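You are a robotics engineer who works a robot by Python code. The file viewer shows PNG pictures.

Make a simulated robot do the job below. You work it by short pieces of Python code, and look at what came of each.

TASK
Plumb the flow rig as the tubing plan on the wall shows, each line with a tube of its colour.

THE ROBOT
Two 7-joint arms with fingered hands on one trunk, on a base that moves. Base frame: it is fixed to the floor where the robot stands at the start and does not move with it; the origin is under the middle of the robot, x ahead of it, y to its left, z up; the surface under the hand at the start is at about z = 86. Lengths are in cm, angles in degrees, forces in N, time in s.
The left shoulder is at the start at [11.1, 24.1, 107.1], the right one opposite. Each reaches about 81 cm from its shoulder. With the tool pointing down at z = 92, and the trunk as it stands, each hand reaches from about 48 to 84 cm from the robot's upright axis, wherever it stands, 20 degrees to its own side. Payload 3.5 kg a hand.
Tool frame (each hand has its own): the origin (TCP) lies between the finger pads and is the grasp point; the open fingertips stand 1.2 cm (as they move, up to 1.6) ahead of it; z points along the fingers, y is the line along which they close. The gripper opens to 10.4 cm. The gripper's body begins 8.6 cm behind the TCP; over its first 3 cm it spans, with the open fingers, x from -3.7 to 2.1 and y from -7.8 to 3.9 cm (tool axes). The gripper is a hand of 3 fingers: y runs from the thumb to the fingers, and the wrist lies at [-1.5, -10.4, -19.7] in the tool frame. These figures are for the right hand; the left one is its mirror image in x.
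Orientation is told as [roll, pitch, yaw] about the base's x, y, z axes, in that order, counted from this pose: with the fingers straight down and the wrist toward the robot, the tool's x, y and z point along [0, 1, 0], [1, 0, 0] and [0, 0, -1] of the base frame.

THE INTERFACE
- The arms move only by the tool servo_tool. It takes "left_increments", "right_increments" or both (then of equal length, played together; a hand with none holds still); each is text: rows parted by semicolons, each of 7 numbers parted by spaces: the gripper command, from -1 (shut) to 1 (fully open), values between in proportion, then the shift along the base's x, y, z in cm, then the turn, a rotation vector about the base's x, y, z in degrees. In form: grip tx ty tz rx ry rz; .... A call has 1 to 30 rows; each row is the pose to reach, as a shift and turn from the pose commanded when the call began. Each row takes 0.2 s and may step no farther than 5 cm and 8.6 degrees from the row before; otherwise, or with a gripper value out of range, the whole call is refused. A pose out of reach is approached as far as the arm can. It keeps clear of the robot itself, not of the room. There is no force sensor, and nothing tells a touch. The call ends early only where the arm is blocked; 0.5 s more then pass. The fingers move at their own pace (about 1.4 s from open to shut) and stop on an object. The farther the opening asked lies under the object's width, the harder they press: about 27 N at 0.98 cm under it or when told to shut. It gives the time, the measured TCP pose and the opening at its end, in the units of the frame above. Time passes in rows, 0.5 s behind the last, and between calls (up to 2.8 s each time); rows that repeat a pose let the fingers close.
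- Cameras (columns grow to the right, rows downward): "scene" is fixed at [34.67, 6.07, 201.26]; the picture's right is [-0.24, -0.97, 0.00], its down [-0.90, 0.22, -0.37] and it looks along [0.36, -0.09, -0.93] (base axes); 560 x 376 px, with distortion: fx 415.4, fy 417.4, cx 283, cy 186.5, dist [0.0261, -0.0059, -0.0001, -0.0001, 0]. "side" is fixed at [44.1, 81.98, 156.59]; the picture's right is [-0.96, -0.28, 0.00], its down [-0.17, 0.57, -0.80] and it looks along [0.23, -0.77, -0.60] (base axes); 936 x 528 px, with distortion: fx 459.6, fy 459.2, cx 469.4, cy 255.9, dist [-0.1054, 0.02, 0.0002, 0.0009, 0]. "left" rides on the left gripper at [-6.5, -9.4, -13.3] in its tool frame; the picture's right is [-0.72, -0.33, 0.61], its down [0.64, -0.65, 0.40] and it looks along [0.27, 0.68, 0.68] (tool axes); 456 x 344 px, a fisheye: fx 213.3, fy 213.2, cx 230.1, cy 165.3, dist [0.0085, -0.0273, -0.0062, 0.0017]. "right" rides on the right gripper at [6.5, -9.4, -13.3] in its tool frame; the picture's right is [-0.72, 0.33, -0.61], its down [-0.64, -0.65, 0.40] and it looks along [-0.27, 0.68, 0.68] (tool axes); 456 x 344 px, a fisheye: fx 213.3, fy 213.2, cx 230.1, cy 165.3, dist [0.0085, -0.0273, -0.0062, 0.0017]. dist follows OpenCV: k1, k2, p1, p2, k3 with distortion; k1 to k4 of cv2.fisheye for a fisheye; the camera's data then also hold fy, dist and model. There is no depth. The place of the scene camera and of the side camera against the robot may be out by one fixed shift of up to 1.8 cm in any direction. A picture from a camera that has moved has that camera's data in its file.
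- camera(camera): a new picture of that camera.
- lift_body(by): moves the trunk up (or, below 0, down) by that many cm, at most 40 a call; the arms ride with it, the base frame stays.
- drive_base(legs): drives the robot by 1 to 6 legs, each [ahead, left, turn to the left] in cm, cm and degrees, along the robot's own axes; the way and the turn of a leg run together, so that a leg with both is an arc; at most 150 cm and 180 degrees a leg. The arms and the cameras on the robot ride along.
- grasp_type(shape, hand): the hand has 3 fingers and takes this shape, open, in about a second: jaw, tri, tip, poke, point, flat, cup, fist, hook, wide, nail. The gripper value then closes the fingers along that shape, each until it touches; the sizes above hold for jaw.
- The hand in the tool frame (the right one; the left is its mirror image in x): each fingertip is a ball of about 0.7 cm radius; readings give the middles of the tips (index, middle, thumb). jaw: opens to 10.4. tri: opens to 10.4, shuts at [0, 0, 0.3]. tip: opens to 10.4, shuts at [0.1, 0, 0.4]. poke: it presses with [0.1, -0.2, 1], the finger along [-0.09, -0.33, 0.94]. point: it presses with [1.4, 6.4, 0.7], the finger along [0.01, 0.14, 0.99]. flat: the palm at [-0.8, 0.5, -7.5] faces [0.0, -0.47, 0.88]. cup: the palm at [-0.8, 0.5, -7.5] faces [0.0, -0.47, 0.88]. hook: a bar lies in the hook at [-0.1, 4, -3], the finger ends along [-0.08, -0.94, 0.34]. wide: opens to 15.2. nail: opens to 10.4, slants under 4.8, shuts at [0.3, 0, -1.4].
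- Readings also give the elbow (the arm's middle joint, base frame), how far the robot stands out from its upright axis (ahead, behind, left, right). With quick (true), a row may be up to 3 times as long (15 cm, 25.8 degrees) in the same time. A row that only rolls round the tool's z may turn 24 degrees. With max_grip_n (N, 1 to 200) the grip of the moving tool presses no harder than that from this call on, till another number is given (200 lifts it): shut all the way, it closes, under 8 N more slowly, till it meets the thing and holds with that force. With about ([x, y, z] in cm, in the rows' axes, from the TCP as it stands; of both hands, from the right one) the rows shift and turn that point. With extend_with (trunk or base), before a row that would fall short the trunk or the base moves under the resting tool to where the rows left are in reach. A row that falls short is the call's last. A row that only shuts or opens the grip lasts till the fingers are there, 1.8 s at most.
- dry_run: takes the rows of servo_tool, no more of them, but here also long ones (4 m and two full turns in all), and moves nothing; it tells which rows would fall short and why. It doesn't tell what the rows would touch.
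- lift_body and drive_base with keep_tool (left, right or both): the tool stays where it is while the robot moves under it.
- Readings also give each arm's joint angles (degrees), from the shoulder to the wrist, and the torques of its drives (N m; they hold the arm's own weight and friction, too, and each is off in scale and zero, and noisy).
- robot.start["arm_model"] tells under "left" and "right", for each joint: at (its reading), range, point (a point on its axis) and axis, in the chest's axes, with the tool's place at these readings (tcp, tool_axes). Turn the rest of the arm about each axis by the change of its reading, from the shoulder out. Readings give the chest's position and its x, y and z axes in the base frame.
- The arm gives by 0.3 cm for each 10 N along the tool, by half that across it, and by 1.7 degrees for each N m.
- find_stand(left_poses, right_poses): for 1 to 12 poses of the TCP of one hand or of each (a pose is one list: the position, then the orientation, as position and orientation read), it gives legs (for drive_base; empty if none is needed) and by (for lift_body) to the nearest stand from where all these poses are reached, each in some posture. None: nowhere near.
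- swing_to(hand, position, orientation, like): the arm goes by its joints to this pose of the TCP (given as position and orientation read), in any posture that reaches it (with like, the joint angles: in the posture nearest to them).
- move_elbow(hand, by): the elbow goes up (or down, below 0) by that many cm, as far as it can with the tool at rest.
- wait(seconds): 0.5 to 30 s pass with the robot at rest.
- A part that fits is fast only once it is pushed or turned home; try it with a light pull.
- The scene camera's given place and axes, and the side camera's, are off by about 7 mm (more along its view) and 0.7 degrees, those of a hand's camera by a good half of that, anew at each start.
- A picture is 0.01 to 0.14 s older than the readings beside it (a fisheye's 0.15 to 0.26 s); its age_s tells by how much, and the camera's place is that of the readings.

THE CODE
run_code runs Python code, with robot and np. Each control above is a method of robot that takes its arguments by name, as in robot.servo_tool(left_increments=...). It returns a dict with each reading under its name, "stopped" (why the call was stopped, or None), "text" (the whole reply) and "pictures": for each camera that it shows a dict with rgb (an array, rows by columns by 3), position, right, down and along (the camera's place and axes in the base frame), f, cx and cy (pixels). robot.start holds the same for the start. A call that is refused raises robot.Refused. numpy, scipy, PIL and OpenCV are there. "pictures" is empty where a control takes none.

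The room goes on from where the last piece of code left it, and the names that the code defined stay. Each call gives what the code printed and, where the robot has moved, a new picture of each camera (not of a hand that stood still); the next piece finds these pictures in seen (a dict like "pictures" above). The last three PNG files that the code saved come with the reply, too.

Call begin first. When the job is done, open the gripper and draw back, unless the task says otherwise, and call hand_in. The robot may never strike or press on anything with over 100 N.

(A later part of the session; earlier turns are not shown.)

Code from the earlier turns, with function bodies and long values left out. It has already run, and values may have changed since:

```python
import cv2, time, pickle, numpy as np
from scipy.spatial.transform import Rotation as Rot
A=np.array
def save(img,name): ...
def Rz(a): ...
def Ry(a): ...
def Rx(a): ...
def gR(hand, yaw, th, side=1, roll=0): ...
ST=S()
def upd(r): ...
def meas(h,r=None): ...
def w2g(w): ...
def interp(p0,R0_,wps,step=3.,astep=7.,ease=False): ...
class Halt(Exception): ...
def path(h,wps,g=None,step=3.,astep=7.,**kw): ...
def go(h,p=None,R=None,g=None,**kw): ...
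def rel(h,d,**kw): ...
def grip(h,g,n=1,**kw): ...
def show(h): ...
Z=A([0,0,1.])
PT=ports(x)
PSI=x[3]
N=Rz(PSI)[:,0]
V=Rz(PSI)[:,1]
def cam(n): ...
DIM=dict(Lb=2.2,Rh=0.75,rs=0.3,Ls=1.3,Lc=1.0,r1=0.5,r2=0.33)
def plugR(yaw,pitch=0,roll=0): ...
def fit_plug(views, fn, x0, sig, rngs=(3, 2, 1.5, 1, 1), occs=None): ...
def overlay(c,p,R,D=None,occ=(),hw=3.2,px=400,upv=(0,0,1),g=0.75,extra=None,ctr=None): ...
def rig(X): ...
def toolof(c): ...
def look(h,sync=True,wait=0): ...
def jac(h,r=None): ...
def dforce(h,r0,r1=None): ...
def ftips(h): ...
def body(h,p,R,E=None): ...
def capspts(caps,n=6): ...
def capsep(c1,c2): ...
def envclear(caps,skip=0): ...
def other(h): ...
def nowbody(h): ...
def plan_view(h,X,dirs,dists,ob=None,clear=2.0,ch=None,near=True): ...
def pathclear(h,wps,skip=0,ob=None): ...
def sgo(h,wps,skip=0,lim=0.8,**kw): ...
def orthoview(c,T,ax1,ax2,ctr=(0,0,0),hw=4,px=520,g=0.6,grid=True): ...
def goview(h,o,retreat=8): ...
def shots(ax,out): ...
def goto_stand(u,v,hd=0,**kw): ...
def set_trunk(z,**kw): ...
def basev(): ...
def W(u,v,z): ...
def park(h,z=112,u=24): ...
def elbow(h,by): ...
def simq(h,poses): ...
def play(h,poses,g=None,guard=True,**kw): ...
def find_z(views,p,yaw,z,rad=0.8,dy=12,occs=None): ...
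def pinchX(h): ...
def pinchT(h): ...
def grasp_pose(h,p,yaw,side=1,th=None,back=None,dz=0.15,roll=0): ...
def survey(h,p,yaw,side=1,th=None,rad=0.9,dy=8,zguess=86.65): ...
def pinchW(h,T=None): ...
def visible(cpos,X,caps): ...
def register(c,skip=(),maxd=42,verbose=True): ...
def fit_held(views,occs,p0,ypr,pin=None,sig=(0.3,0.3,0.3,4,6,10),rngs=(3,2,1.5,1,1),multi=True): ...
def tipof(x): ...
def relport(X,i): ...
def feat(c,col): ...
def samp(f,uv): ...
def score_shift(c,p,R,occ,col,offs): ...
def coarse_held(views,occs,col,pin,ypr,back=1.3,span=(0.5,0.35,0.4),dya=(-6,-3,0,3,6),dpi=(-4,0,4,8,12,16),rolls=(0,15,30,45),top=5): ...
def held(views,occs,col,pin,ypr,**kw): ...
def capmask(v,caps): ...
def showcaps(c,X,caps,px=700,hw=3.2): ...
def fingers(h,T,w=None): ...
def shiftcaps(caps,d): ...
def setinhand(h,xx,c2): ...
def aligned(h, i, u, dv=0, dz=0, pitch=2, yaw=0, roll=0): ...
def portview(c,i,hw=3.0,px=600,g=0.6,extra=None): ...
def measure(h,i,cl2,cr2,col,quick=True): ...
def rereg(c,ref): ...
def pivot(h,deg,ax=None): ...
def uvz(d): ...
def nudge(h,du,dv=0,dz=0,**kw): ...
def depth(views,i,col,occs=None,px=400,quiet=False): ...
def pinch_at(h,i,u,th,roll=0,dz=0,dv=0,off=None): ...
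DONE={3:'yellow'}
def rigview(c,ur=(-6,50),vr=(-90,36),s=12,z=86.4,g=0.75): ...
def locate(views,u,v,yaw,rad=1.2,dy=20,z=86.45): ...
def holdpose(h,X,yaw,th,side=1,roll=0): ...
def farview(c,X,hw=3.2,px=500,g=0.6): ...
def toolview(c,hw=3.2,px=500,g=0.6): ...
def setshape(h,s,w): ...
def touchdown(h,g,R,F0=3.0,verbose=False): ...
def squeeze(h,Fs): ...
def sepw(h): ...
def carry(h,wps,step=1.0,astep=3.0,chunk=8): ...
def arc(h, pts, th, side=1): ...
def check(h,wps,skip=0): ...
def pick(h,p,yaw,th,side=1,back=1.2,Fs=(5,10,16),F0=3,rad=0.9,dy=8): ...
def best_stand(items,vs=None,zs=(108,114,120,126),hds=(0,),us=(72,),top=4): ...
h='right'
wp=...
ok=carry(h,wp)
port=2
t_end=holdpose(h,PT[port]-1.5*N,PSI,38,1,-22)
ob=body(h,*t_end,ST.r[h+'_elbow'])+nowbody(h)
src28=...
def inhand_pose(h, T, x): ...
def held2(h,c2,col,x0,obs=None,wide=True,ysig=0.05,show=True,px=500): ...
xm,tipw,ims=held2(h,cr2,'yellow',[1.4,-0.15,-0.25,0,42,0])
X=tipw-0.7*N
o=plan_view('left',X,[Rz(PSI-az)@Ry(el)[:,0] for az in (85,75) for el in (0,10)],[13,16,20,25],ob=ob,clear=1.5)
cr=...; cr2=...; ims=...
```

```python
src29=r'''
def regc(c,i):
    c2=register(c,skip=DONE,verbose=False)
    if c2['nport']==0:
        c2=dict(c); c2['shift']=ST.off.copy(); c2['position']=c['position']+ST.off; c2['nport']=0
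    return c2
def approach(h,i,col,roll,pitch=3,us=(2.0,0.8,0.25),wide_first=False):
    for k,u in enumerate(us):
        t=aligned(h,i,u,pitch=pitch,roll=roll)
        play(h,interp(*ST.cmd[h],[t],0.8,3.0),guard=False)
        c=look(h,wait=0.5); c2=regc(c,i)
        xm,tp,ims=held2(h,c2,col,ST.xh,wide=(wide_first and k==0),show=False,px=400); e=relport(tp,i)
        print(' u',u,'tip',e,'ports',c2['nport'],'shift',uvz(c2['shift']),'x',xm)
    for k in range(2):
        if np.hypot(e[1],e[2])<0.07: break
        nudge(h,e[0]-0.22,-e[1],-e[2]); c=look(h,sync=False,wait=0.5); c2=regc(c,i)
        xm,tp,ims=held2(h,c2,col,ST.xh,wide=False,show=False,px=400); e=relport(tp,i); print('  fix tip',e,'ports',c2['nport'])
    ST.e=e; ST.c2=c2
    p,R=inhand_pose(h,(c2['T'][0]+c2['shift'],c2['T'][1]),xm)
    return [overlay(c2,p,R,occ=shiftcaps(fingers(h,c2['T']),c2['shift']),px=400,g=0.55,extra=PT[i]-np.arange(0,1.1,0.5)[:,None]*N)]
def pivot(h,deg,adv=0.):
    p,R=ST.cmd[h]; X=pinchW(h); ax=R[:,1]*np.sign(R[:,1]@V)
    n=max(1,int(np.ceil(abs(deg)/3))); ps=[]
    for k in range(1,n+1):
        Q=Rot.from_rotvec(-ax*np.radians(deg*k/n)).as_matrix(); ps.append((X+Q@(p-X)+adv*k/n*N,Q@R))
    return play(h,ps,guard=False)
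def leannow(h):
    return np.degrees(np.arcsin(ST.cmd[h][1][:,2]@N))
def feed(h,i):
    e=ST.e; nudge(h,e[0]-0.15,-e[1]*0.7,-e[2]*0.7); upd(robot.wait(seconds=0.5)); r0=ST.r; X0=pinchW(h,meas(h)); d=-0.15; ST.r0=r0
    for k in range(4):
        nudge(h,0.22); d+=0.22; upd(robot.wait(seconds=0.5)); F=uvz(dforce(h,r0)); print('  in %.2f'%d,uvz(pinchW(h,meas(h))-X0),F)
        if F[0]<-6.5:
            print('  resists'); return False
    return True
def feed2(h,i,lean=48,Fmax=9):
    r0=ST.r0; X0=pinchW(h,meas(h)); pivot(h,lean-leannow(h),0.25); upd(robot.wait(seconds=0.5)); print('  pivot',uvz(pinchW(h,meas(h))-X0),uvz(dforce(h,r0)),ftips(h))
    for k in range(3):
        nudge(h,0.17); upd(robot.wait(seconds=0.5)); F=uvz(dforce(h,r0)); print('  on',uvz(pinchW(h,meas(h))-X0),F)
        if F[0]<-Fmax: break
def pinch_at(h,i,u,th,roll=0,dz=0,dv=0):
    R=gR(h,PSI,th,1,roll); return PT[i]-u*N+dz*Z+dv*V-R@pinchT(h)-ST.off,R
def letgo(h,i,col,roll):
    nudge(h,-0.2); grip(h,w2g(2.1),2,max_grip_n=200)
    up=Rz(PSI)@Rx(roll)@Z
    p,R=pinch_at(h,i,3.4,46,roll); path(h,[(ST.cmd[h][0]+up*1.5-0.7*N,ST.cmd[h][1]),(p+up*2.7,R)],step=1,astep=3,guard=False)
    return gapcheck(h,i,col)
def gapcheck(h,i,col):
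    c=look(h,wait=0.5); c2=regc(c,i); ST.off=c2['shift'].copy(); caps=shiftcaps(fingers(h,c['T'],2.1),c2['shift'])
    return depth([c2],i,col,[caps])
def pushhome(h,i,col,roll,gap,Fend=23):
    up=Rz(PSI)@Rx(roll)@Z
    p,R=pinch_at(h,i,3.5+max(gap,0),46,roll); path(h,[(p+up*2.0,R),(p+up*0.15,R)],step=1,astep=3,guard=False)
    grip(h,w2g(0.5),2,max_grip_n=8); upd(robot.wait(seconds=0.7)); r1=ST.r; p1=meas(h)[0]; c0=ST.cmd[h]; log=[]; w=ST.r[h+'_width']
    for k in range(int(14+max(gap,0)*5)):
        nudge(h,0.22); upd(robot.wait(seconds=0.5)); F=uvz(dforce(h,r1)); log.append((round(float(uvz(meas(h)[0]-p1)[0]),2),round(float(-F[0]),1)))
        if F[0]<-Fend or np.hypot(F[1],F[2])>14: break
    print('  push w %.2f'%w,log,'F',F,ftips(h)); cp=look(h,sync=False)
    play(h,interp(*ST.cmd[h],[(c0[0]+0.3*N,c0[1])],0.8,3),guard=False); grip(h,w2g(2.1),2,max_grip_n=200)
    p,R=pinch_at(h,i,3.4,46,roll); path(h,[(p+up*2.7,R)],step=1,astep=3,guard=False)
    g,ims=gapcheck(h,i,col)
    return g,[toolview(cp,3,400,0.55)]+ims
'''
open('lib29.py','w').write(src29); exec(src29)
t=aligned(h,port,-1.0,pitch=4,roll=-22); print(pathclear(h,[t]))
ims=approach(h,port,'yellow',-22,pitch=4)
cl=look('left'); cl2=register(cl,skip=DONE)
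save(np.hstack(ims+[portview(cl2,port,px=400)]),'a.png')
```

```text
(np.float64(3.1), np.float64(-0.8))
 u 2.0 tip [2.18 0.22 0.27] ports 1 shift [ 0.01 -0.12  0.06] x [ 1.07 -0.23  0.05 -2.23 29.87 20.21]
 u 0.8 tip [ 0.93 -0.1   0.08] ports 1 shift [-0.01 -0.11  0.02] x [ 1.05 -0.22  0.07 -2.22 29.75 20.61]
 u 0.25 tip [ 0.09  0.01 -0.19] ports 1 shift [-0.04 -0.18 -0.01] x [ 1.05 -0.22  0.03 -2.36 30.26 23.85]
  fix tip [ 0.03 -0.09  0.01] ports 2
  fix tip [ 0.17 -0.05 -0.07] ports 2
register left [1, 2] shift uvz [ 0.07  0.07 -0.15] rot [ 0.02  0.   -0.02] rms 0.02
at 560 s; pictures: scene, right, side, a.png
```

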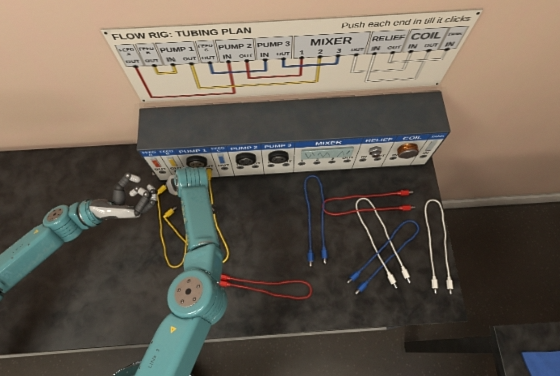

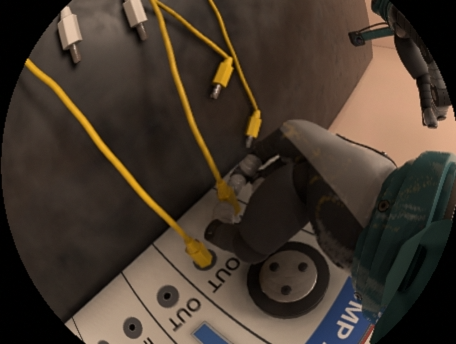

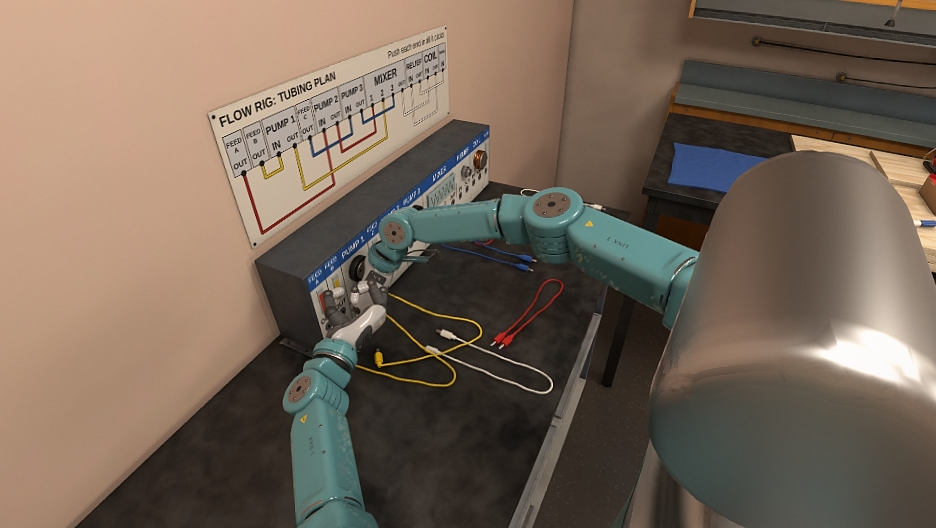

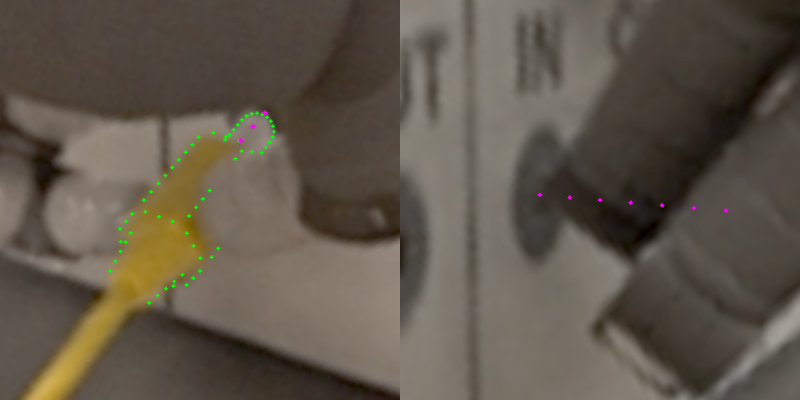

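```python
ok=feed(h,port); c1=look(h,sync=False); ims=[toolview(c1,3,400,0.55)]
if ok:
    feed2(h,port); c2=look(h,sync=False); ims.append(toolview(c2,3,400,0.55))
    ims.append(portview(rereg(look('left'),cl2),port,px=400))
save(np.hstack(ims),'a.png')
```

```text
in 0.07 [ 0.2  -0.08 -0.15] [ 0.14  0.08 -0.28]
  in 0.29 [ 0.51 -0.16 -0.15] [ 0.38  0.05 -0.36]
  in 0.51 [ 0.58 -0.22 -0.04] [-0.78 -0.98 -0.17]
  in 0.73 [ 0.85 -0.36 -0.04] [-0.24 -2.57  0.57]
  pivot [ 0.05 -0.04 -0.19] [-7.26 -3.62 -1.49] w 0.72 idx [ 0.69  0.89 -1.39] th [ 0.5  -1.29 -1.5 ]
  on [ 0.22  0.05 -0.05] [-10.05  -3.51  -1.36]
at 569 s; pictures: scene, right, side, a.png
```

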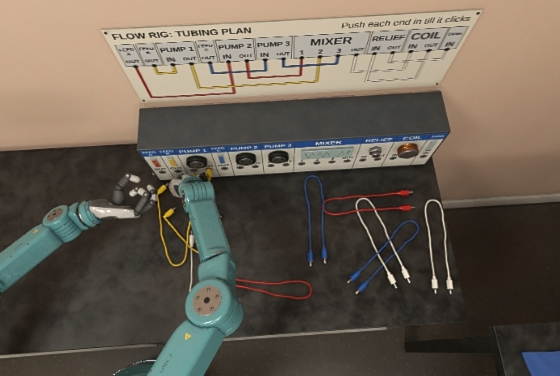

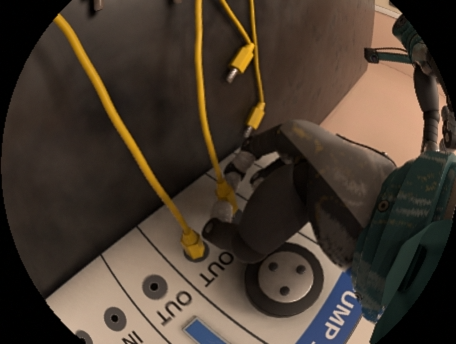

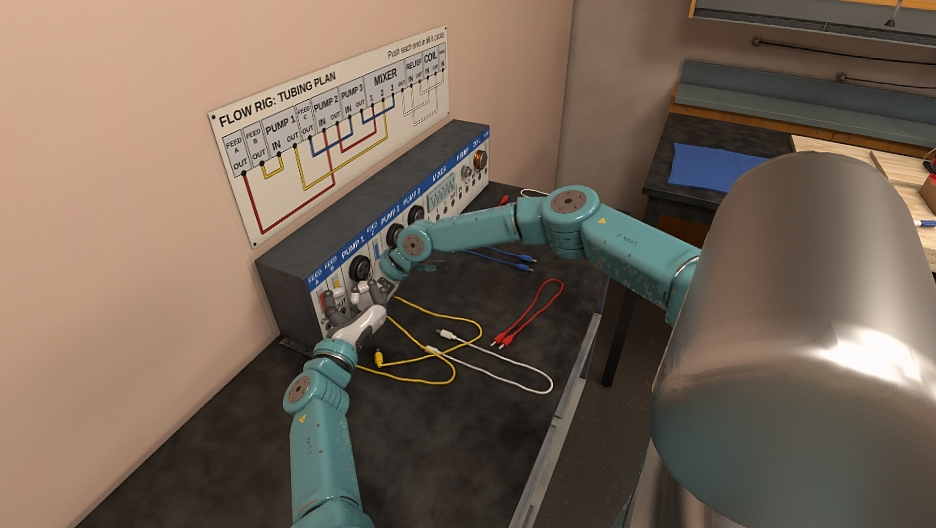

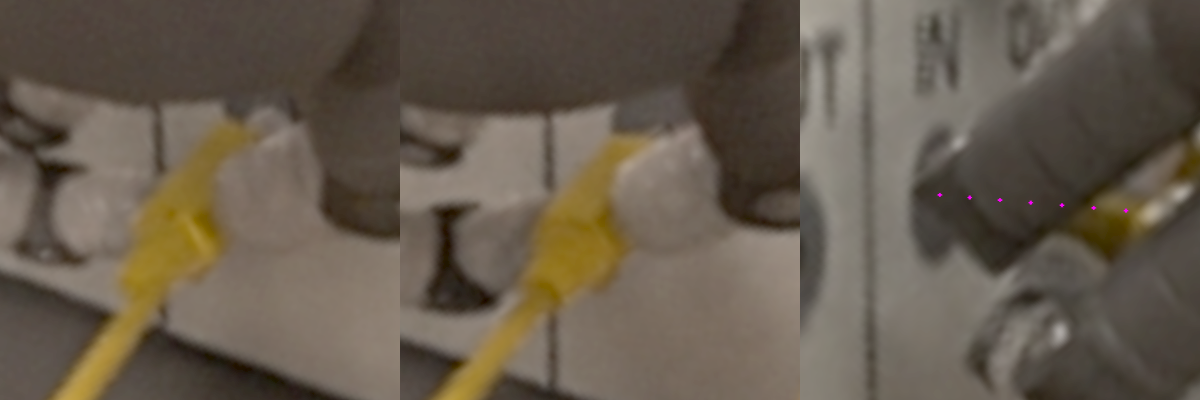

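```python
grip(h,-1,2,max_grip_n=7); upd(robot.wait(seconds=0.7)); X0=pinchW(h,meas(h)); print(uvz(dforce(h,ST.r0)),ftips(h))
for k in range(2):
    nudge(h,0.15); upd(robot.wait(seconds=0.5)); print(uvz(pinchW(h,meas(h))-X0),uvz(dforce(h,ST.r0)))
c3=look(h,sync=False)
gap,ims=letgo(h,port,'yellow',-22)
cl=look('left'); 
save(np.hstack([toolview(c3,3,400,0.55)]+ims+[portview(rereg(cl,cl2),port,px=400)]),'a.png')
```

```text
[-7.2  -1.48 -1.11] w 0.81 idx [ 0.28  0.92 -1.49] th [ 0.59 -1.27 -1.59]
[ 0.15 -0.27  0.03] [-7.29 -1.53 -0.31]
[ 0.26 -0.1   0.02] [-8.03 -2.05  0.89]
port 3 gap 0.90 roll 6 score 15 [0.88, 0.88, 0.92]
at 577 s; pictures: scene, right, side, a.png
```

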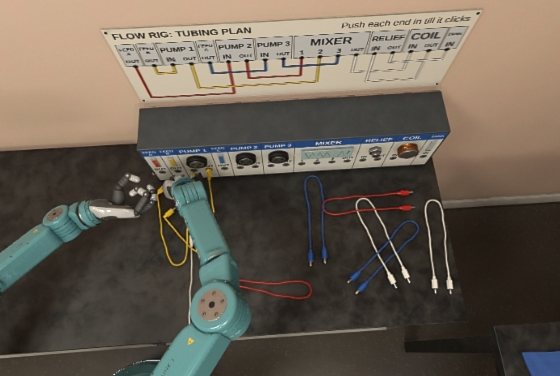

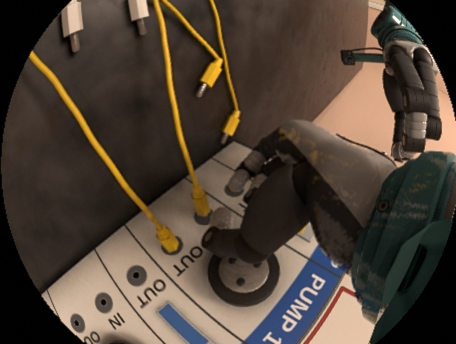

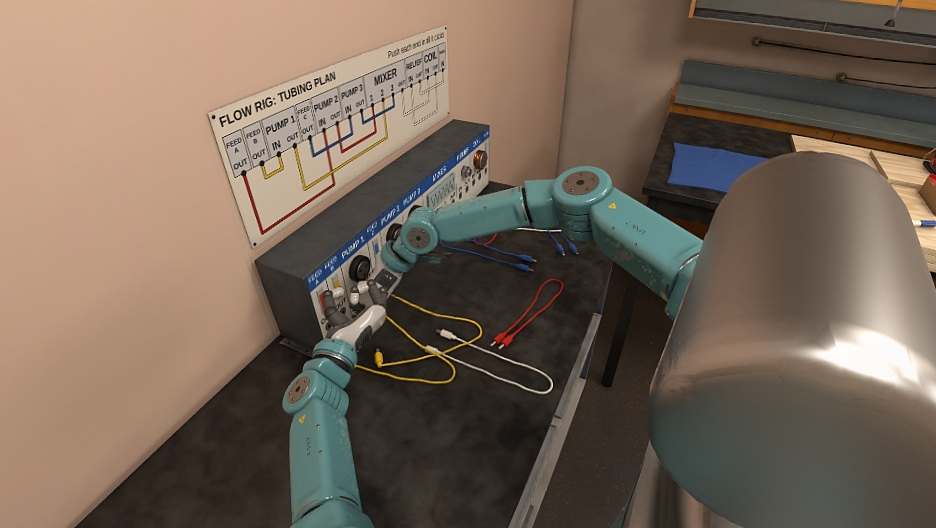

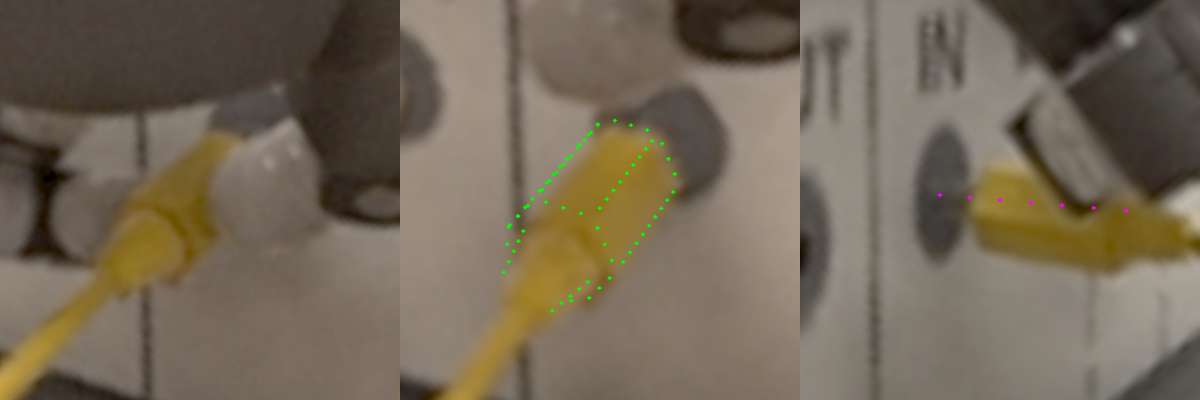

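```python
src30=r'''
def pushhome(h,i,col,roll,gap,Fend=23):
    up=Rz(PSI)@Rx(roll)@Z; gap=max(gap,0)
    p,R=pinch_at(h,i,3.5+gap,46,roll,dz=-0.25*gap); path(h,[(p+up*2.0,R),(p+up*0.15,R)],step=1,astep=3,guard=False)
    grip(h,w2g(0.5),2,max_grip_n=8); upd(robot.wait(seconds=0.7)); 
    if gap>0.3: nudge(h,0,0,0.25*gap); upd(robot.wait(seconds=0.5))
    r1=ST.r; p1=meas(h)[0]; c0=ST.cmd[h]; log=[]; w=ST.r[h+'_width']
    for k in range(int(14+gap*5)):
        nudge(h,0.22); upd(robot.wait(seconds=0.5)); F=uvz(dforce(h,r1)); log.append((round(float(uvz(meas(h)[0]-p1)[0]),2),round(float(-F[0]),1)))
        if F[0]<-Fend or np.hypot(F[1],F[2])>14: break
    print('  push w %.2f'%w,log,'F',F,ftips(h)); cp=look(h,sync=False)
    play(h,interp(*ST.cmd[h],[(c0[0]+(0.3+gap)*N,c0[1])],0.8,3),guard=False); grip(h,w2g(2.1),2,max_grip_n=200)
    p,R=pinch_at(h,i,3.4,46,roll); path(h,[(p+up*2.7,R)],step=1,astep=3,guard=False)
    g,ims=gapcheck(h,i,col)
    return g,[toolview(cp,3,400,0.55)]+ims
'''
open('lib30.py','w').write(src30); exec(src30)
gap,ims=pushhome(h,port,'yellow',-22,0.8)
cl=look('left'); cl2=register(cl,skip=list(DONE)+[port]); g2,ims2=depth([cl2],port,'yellow',[nowbody(h)[:0]])
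save(np.hstack(ims+[portview(cl2,port,px=400)]),'a.png')
```

```text
push w 0.64 [(0.25, -0.7), (0.41, -0.9), (0.57, 0.1), (0.7, 2.7), (0.89, 3.4), (1.04, 7.6), (1.28, 8.8), (1.56, 7.7), (1.73, 8.1), (1.77, 12.6), (1.8, 17.6), (1.83, 21.5), (1.85, 26.6)] F [-26.56  -1.06   1.87] w 1.02 idx [ 0.51  1.04 -1.64] th [ 0.4  -1.1  -1.76]
port 3 gap -0.16 roll 12 score 15 [-0.2, -0.08, -0.1]
register left [1, 2] shift uvz [ 0.11  0.09 -0.13] rot [ 0.03 -0.   -0.02] rms 0.04
port 3 gap -0.06 roll 0 score 23 [-0.04, -0.04, -0.06]
at 599 s; pictures: scene, side, a.png
```

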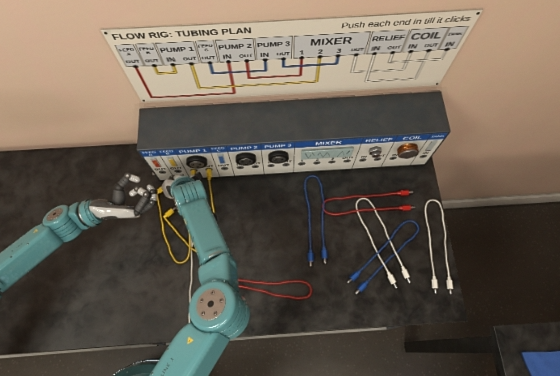

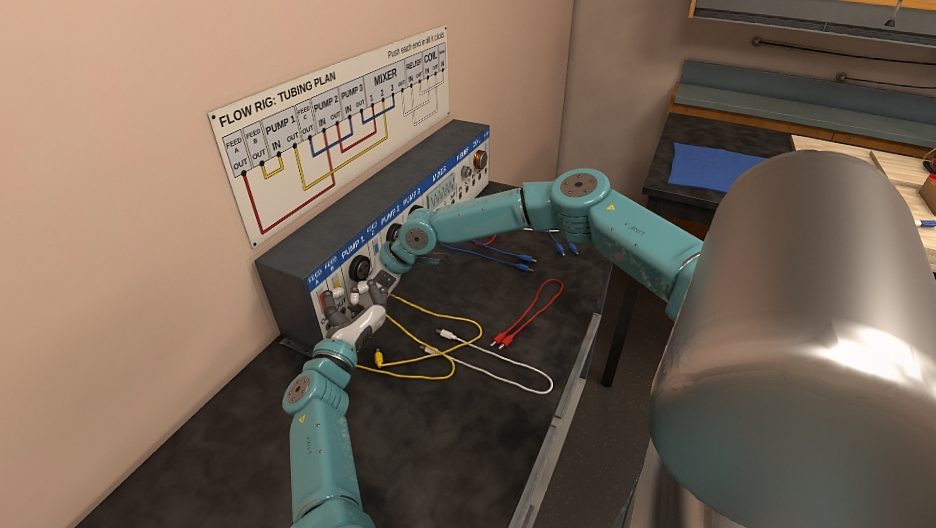

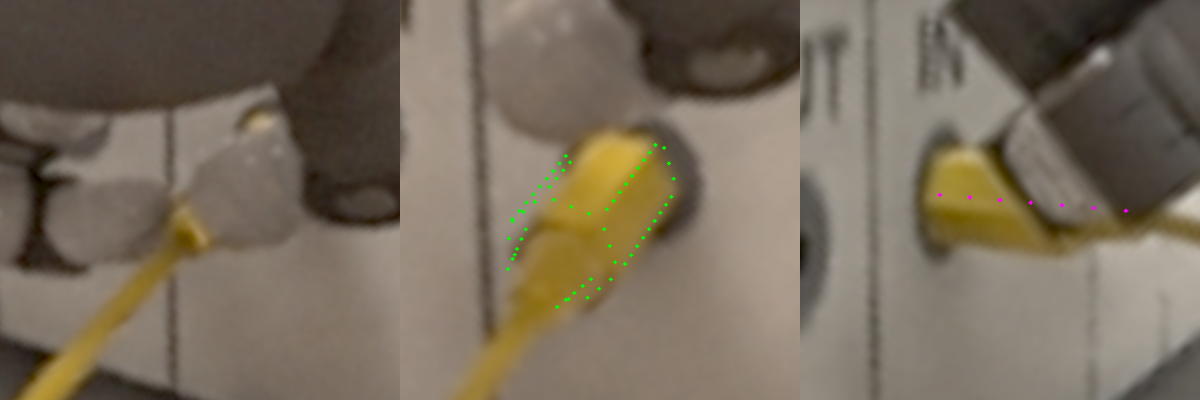

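```python
DONE[2]='yellow'
pO,RO=ST.cmd['left']
sgo('left',[(pO-5*N+8*V+5*Z,RO),(W(24,42,112),gR('left',PSI,40))])
nudge(h,-6,0,5); go(h,*holdpose(h,W(9,0,98),PSI-20,35))
cr=look(h,wait=0.5); scn=cam('scene')
save(np.hstack([rigview(cr,(-2,35),(-22,15),20,86.5),rigview(scn,(-2,35),(-22,15),20)]),'a.png')
```

```text
at 606 s; pictures: scene, right, left, side, a.png
```

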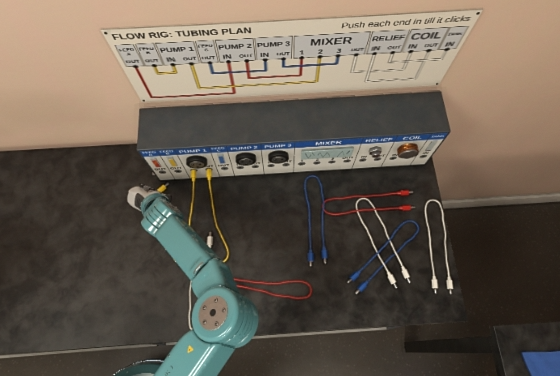

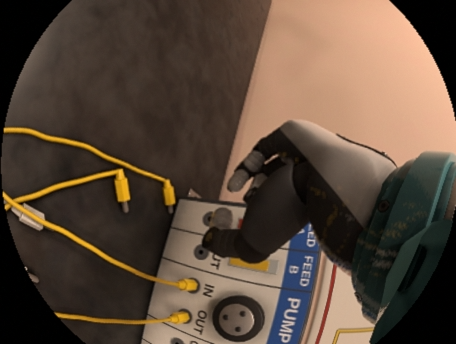

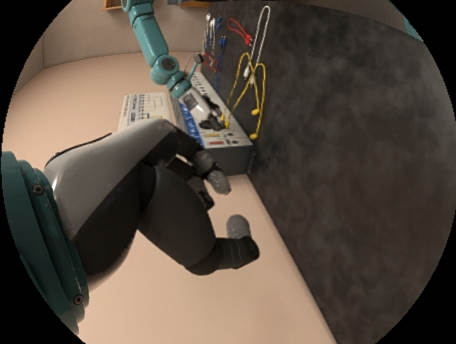

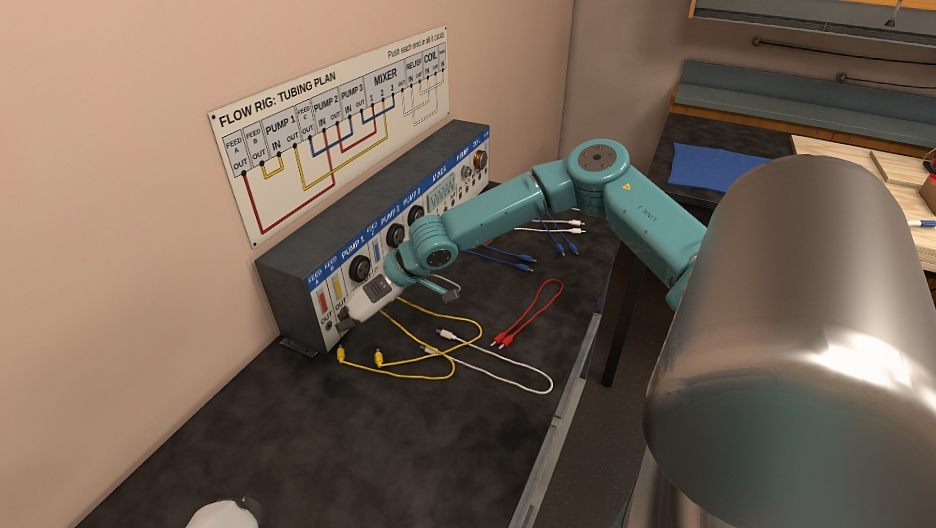

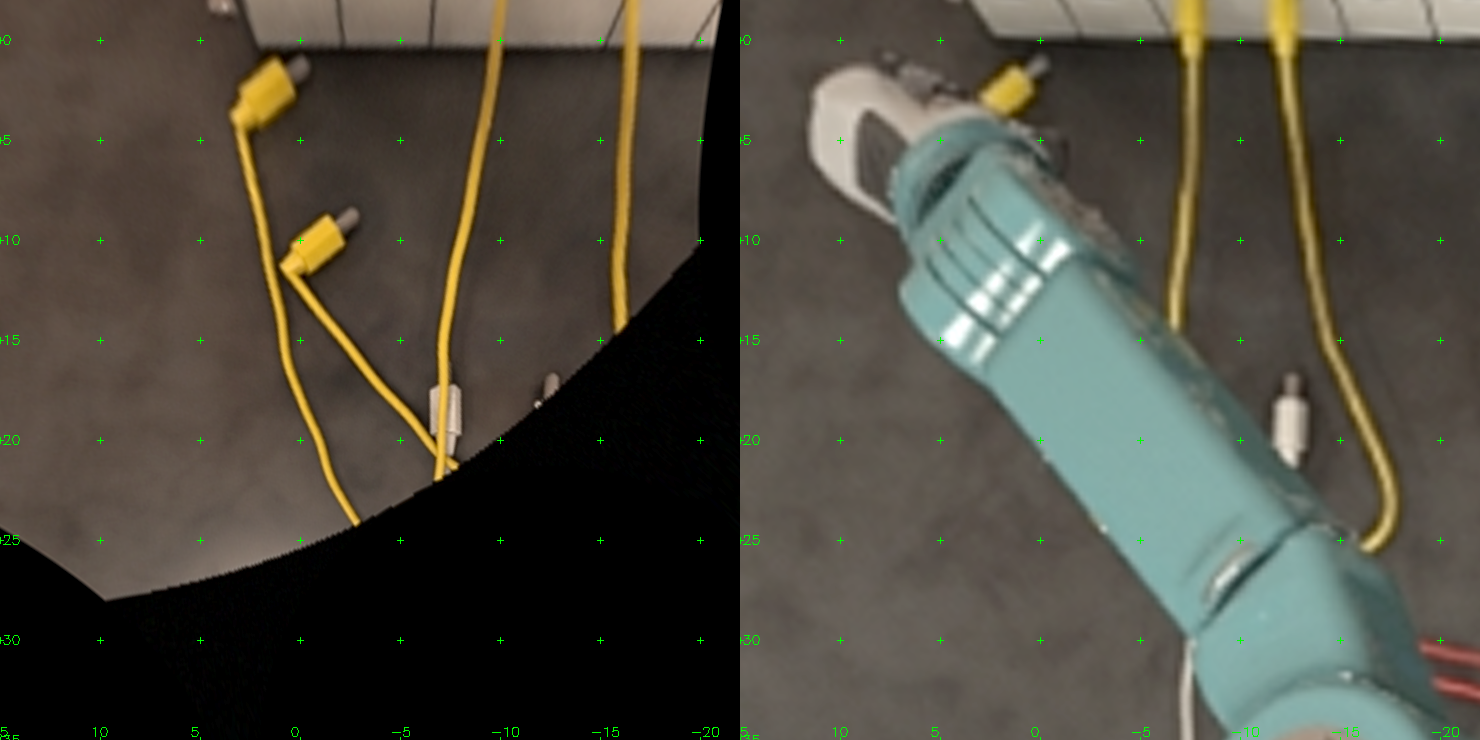

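```python
g,R=holdpose(h,W(6.7,2.5,86.55),PSI+10,22)
print(check(h,[(g+Z*5,R),(g,R)]))
go(h,g+Z*4,R,g=w2g(2.0)); c=look(h,wait=0.5)
touchdown(h,g,R); c0=look(h,sync=False)
squeeze(h,(6,)); c1=look(h,sync=False)
rel(h,[0,0,0.8],step=0.4); print(ftips(h))
zc=pinchW(h)[2]
play(h,interp(*ST.cmd[h],[holdpose(h,W(12,5.5,zc),PSI+0,22),holdpose(h,W(18,10,zc),PSI-15,22)],1,3)); c2=look(h,sync=False,wait=0.5); print(ftips(h))
grip(h,w2g(2.4),2,max_grip_n=200); rel(h,Z*8+3*N)
cr=look(h,wait=0.5)
save(np.hstack([toolview(c,4,330,0.55) for c in (c0,c1,c2)]+[rigview(cr,(0,22),(-8,18),15,86.5)]),'a.png')
```

```text
margins [20, 9] clear [35.5, -1.7] every row is in reach

True
touch dz 0.10 at [0.05 0.14 0.31] F [0.19 0.78 3.84] w 2.10 idx [ 0.18  1.71 -1.33] th [ 0.22 -1.85 -1.49]
squeezed (6,) w 0.03 idx [ 0.42  0.5  -1.37] th [ 0.15 -0.9  -1.42]
w 0.03 idx [ 0.39  0.51 -1.32] th [ 0.27 -0.91 -1.36]
w 0.03 idx [ 0.39  0.51 -1.32] th [ 0.27 -0.91 -1.36]
at 623 s; pictures: scene, right, side, a.png
```

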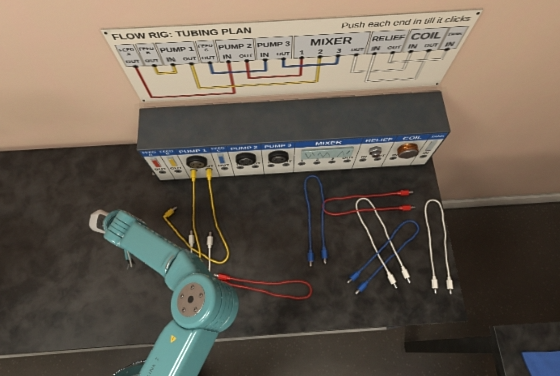

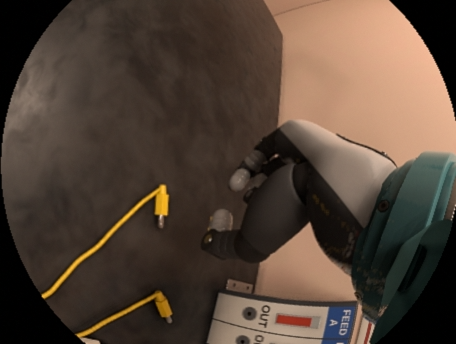

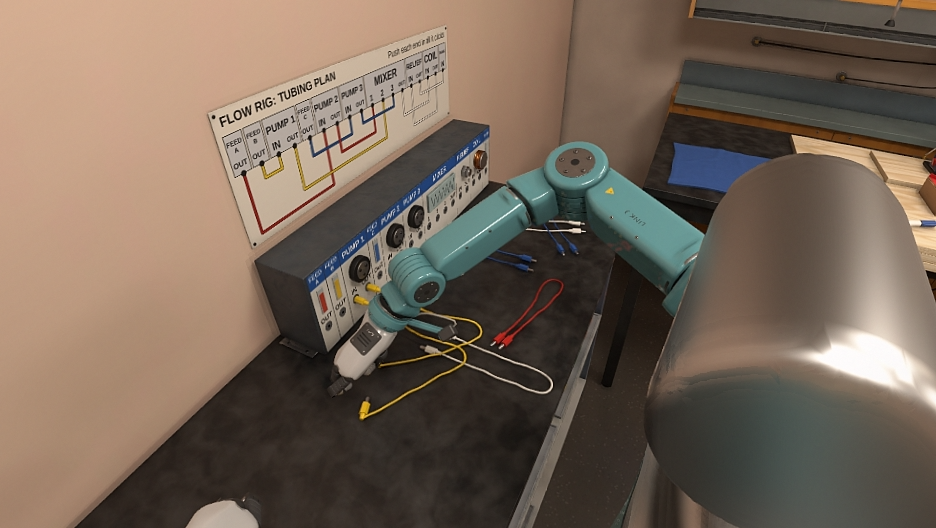

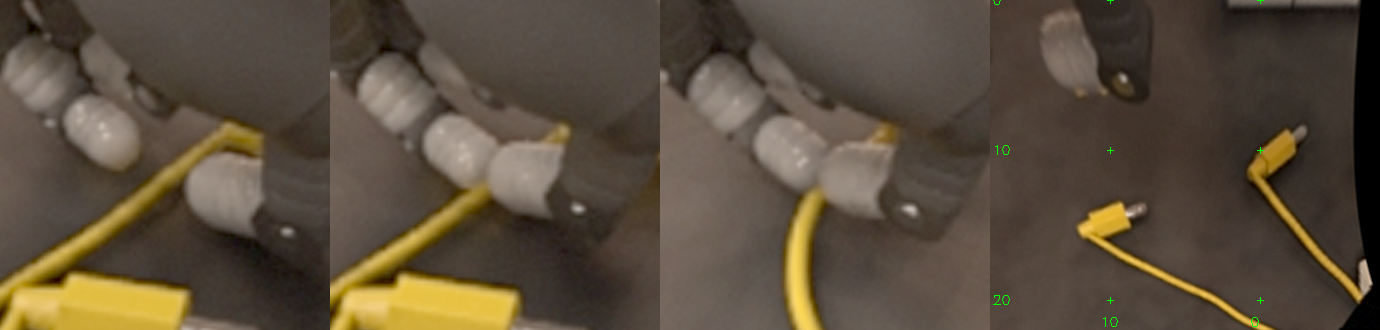

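```python
p,y=locate([cr],14.1,9.0,-70,0.8,12,86.5)
g,R=grasp_pose(h,p,y,1,25,back=-0.85,dz=0.1)
print(check(h,[(g+Z*5,R),(g,R)]))
go(h,g+Z*4,R,g=w2g(1.7)); c=look(h,wait=0.5)
p,y=locate([c],*rig(p)[:2],y-PSI,0.6,8,86.5); g,R=grasp_pose(h,p,y,1,25,back=-0.85,dz=0.1)
touchdown(h,g,R); c0=look(h,sync=False)
squeeze(h,(6,)); c1=look(h,sync=False)
rel(h,[0,0,0.7],step=0.4); print(ftips(h)); zc=pinchW(h)[2]
play(h,interp(*ST.cmd[h],[holdpose(h,W(11.5,9.5,zc),PSI-25,25),holdpose(h,W(9.5,13,zc),PSI+20,25)],1,4)); c2=look(h,sync=False,wait=0.5); print(ftips(h))
rel(h,[0,0,-0.4]); grip(h,w2g(2.4),2,max_grip_n=200); rel(h,Z*8)
cr=look(h,wait=0.5)
save(np.hstack([toolview(c,4,330,0.55) for c in (c0,c1,c2)]+[rigview(cr,(0,22),(-5,21),15,86.5)]),'a.png')
```

```text
plug [14.28  8.97] -68.2 [6.67, 60.2, 72.6]
margins [43, 46] clear [22.1, -1.6] every row is in reach

True
plug [14.31  8.91] -69.1 [6.79, 60.4, 64.9]
touch dz -0.10 at [ 0.15 -0.15  0.21] F [-1.05 -0.56  5.16] w 1.79 idx [ 0.29  1.57 -1.36] th [ 0.34 -1.65 -1.45]
squeezed (6,) w 0.35 idx [ 0.37  0.71 -1.47] th [ 0.29 -1.03 -1.63]
w 0.24 idx [ 0.37  0.71 -1.47] th [ 0.28 -1.01 -1.52]
w 0.24 idx [ 0.37  0.71 -1.47] th [ 0.28 -1.01 -1.52]
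at 643 s; pictures: scene, right, side, a.png
```

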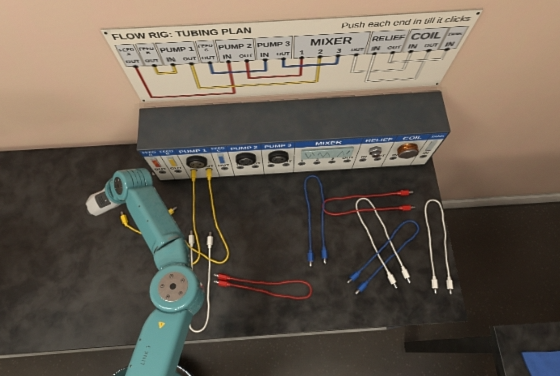

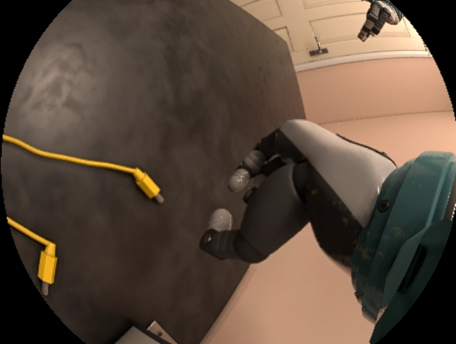

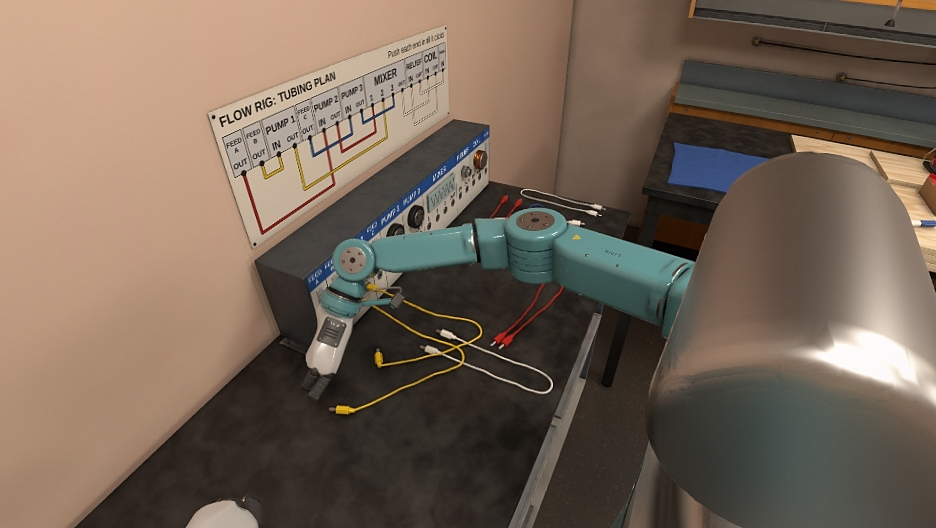

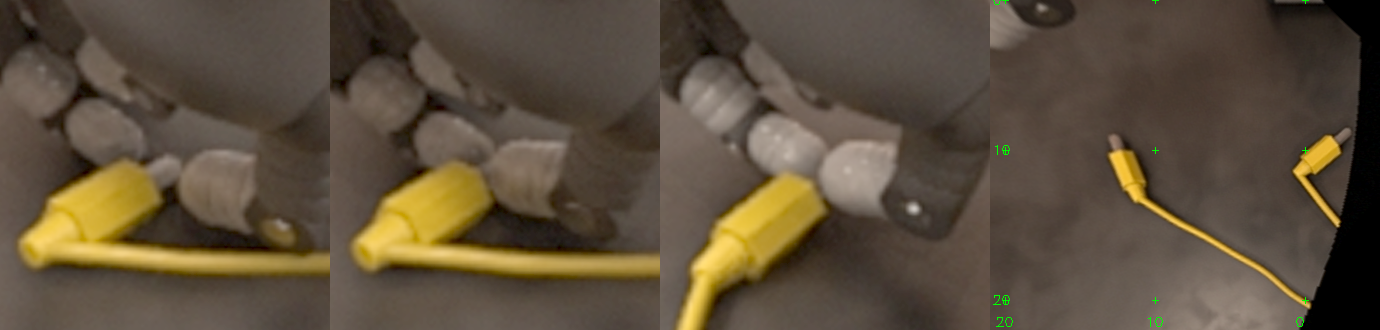

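```python
src31=r'''
def tofront(h,i,col,roll,via=(),th=40,x0=None):
    wp=list(via)+[holdpose(h,PT[i]-7.5*N+0.3*Z,PSI,th,1,roll)]
    if not check(h,wp): raise Halt()
    if not carry(h,wp): raise Halt()
    c=look(h,wait=0.5); c2=regc(c,i); f=A(ST.r[h+'_fingertips']); ym=(f[0,1]+f[2,1])/2
    x0=x0 or ([1.3,-0.2,-0.05,0,42,0] if h=='right' else [1.55,-0.1,-0.25,0,42,0])
    xm,tp,ims=held2(h,c2,col,x0,px=400); print(ftips(h),'tip',relport(tp,i),'ports',c2['nport'])
    return ims
def knuckle_gap(h):
    # how far the stem can go in before the folded finger meets the panel
    t=np.radians(leannow(h)); return ST.xh[0]+1.5-(2.45*np.cos(t)-0.5*np.sin(t))
def feed(h,i,dmax=1.1):
    e=ST.e; nudge(h,e[0]-0.15,-e[1]*0.7,-e[2]*0.7); upd(robot.wait(seconds=0.5)); r0=ST.r; X0=pinchW(h,meas(h)); d=-0.15; ST.r0=r0; log=[]
    ok=False; piv=False
    for k in range(9):
        if d>0.5 and knuckle_gap(h)<d+0.45 and leannow(h)<44: pivot(h,5,0.1); piv=True
        else: nudge(h,0.2)
        upd(robot.wait(seconds=0.5)); F=uvz(dforce(h,r0)); m=uvz(pinchW(h,meas(h))-X0); d=m[0]-0.15; log.append((round(float(d),2),round(float(-F[0]),1)))
        if F[0]<-5.5 and d<0.35: break
        if d>dmax or (F[0]<-10 and d>=0.35): ok=True; break
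    else: ok=d>0.55
    print('  feed',log,'F',F,'m',m,'lean %.0f'%leannow(h),ftips(h),ok); return ok
'''
open('lib31.py','w').write(src31); exec(src31)
port=1; col='yellow'; roll=-22
p,y=locate([cr],10.1,12.3,20,0.8,12,86.5)
g,R=grasp_pose(h,p,y,1,42); check(h,[(g+Z*8,R),(g,R)])
pp,yy,ims=pick(h,p,y,42,1,back=1.5,Fs=(5,10,18))
rel(h,[0,0,3],step=0.6); print(ftips(h)); save(np.hstack(ims),'a.png')
ims=tofront(h,port,col,roll,via=[holdpose(h,W(12,5,93),PSI+8,42,1,-10)])
ims+=approach(h,port,col,roll,pitch=3)
save(np.hstack(ims),'b.png')
```

```text
plug [10.36 12.25] 23.0 [7.08, 69.0, 70.5]
margins [58, 48] clear [26.8, -1.3] every row is in reach

survey [79.64 43.57 86.67 13.1   4.17] moved [-0.14  0.03  0.02] inl 136 188
touch dz -0.20 at [-0.02  0.22  0.04] F [-1.09 -0.97  3.55] w 2.41 idx [ 0.16  1.9  -1.38] th [ 0.23 -1.97 -1.5 ]
squeezed (5, 10, 18) w 0.75 idx [ 0.98  0.97 -1.44] th [ 0.15 -1.25 -1.58]
w 0.74 idx [ 0.45  0.94 -1.42] th [ 0.52 -1.29 -1.5 ]
margins [54, 59] clear [30.3, 2.5] every row is in reach

inhand [ 1.29 -0.2  -0.   -1.89 33.76 22.82] scores [20.1 20.  19.6 19.5 18.6] inl 34 40 tip(tool) [-2.07 -0.29  0.1 ] sd [0.04 0.05 0.03]
w 0.81 idx [ 0.45  0.94 -1.42] th [ 0.34 -1.34 -1.5 ] tip [ 4.83 -0.07  0.64] ports 1
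 u 2.0 tip [ 1.9  -0.17  0.07] ports 1 shift [-0.07 -0.11 -0.05] x [ 1.27 -0.21 -0.01 -2.58 32.75 19.33]
 u 0.8 tip [0.88 0.09 0.03] ports 1 shift [-0.06 -0.1  -0.04] x [ 1.23 -0.21  0.04 -1.21 30.63 24.42]
 u 0.25 tip [ 0.25  0.04 -0.09] ports 1 shift [-0.03 -0.02 -0.03] x [ 1.24 -0.22  0.05 -0.3  31.15 23.23]
  fix tip [0.38 0.07 0.14] ports 1
  fix tip [ 0.16 -0.04 -0.04] ports 1
at 669 s; pictures: scene, right, side, a.png, b.png
```

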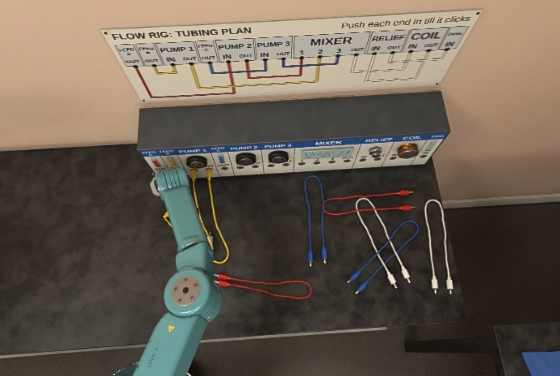

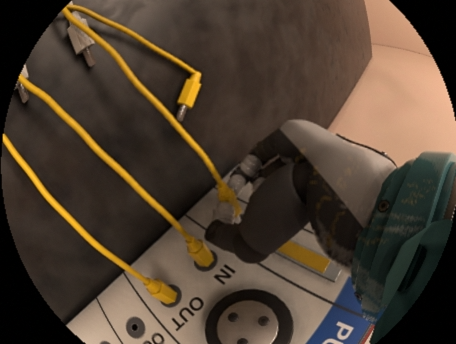

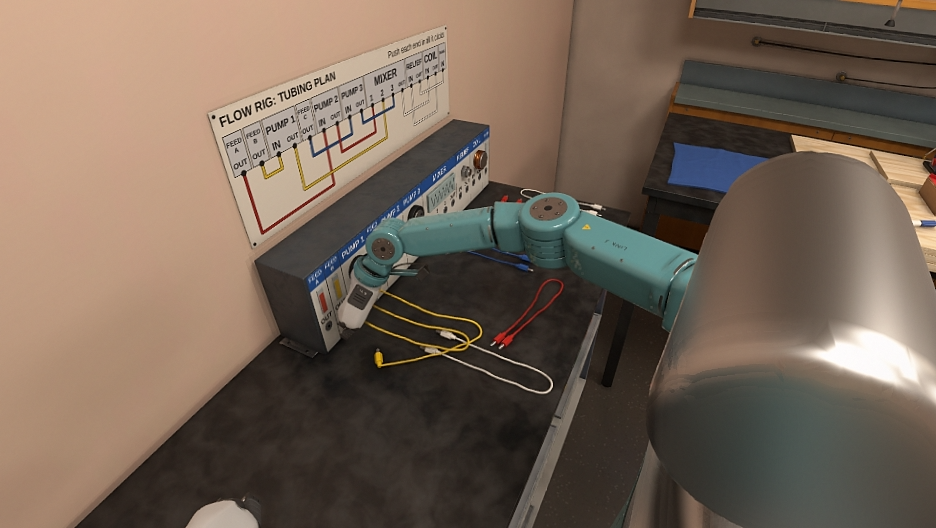

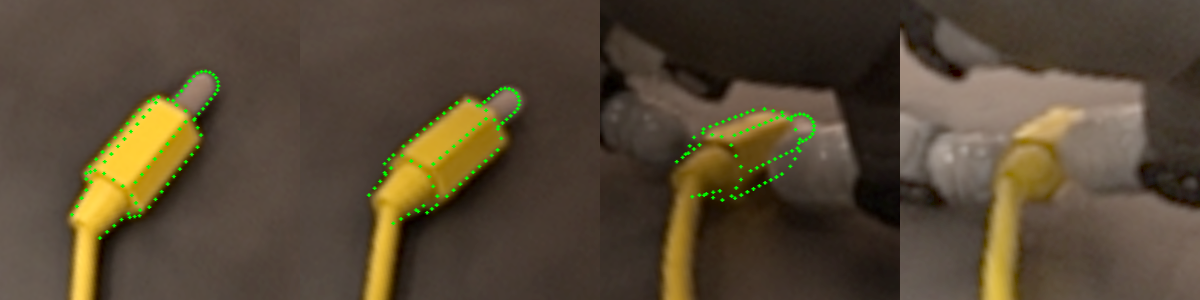

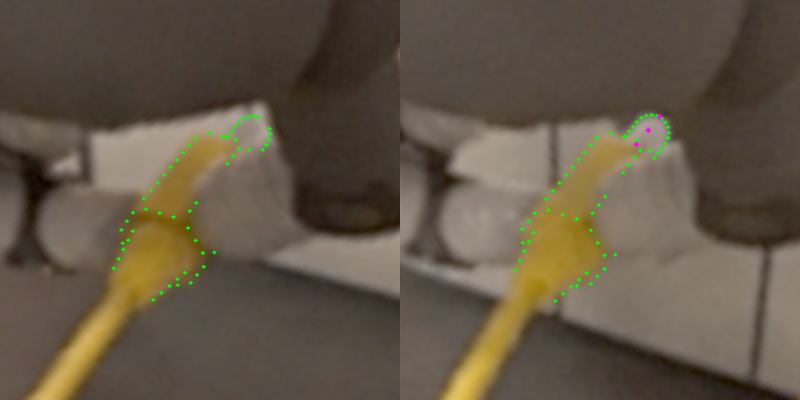

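```python
src32=r'''
def seat(h,i,col,roll):
    ok=feed(h,i); c1=look(h,sync=False); ims=[toolview(c1,3,400,0.55)]
    if not ok:
        nudge(h,-0.8); save(np.hstack(ims),'a.png'); raise Halt()
    DONE[i]=col
    gap,im2=letgo(h,i,col,roll); ims+=im2
    save(np.hstack(ims),'a.png')
    if gap>1.05: raise Halt()
    gap,im3=pushhome(h,i,col,roll,gap); ims+=im3
    save(np.hstack(ims),'a.png'); return gap
'''
open('lib32.py','w').write(src32); exec(src32)
seat(h,port,col,roll)
```

```text
feed [(-0.09, -0.1), (0.06, 0.7), (0.24, 2.8), (0.37, 4.0), (0.56, 4.1), (0.61, 6.9), (0.65, 10.9)] F [-10.86   0.37  -1.05] m [ 0.8   0.16 -0.11] lean 38 w 0.80 idx [ 0.37  1.13 -1.36] th [ 0.34 -1.28 -1.54] True
port 2 gap 0.64 roll 6 score 21 [0.7, 0.7, 0.68]
  push w 0.53 [(0.01, -0.2), (0.33, -0.7), (0.33, 2.0), (0.54, 6.7), (0.57, 8.1), (0.91, 8.1), (1.2, 7.4), (1.18, 12.0), (1.21, 15.0), (1.28, 22.1), (1.31, 24.2)] F [-24.17   0.44   0.85] w 0.98 idx [ 0.33  0.94 -1.64] th [ 0.42 -1.19 -1.78]
port 2 gap -0.00 roll 6 score 24 [-0.02, -0.0, -0.0]
at 702 s; pictures: scene, right, side, a.png
```

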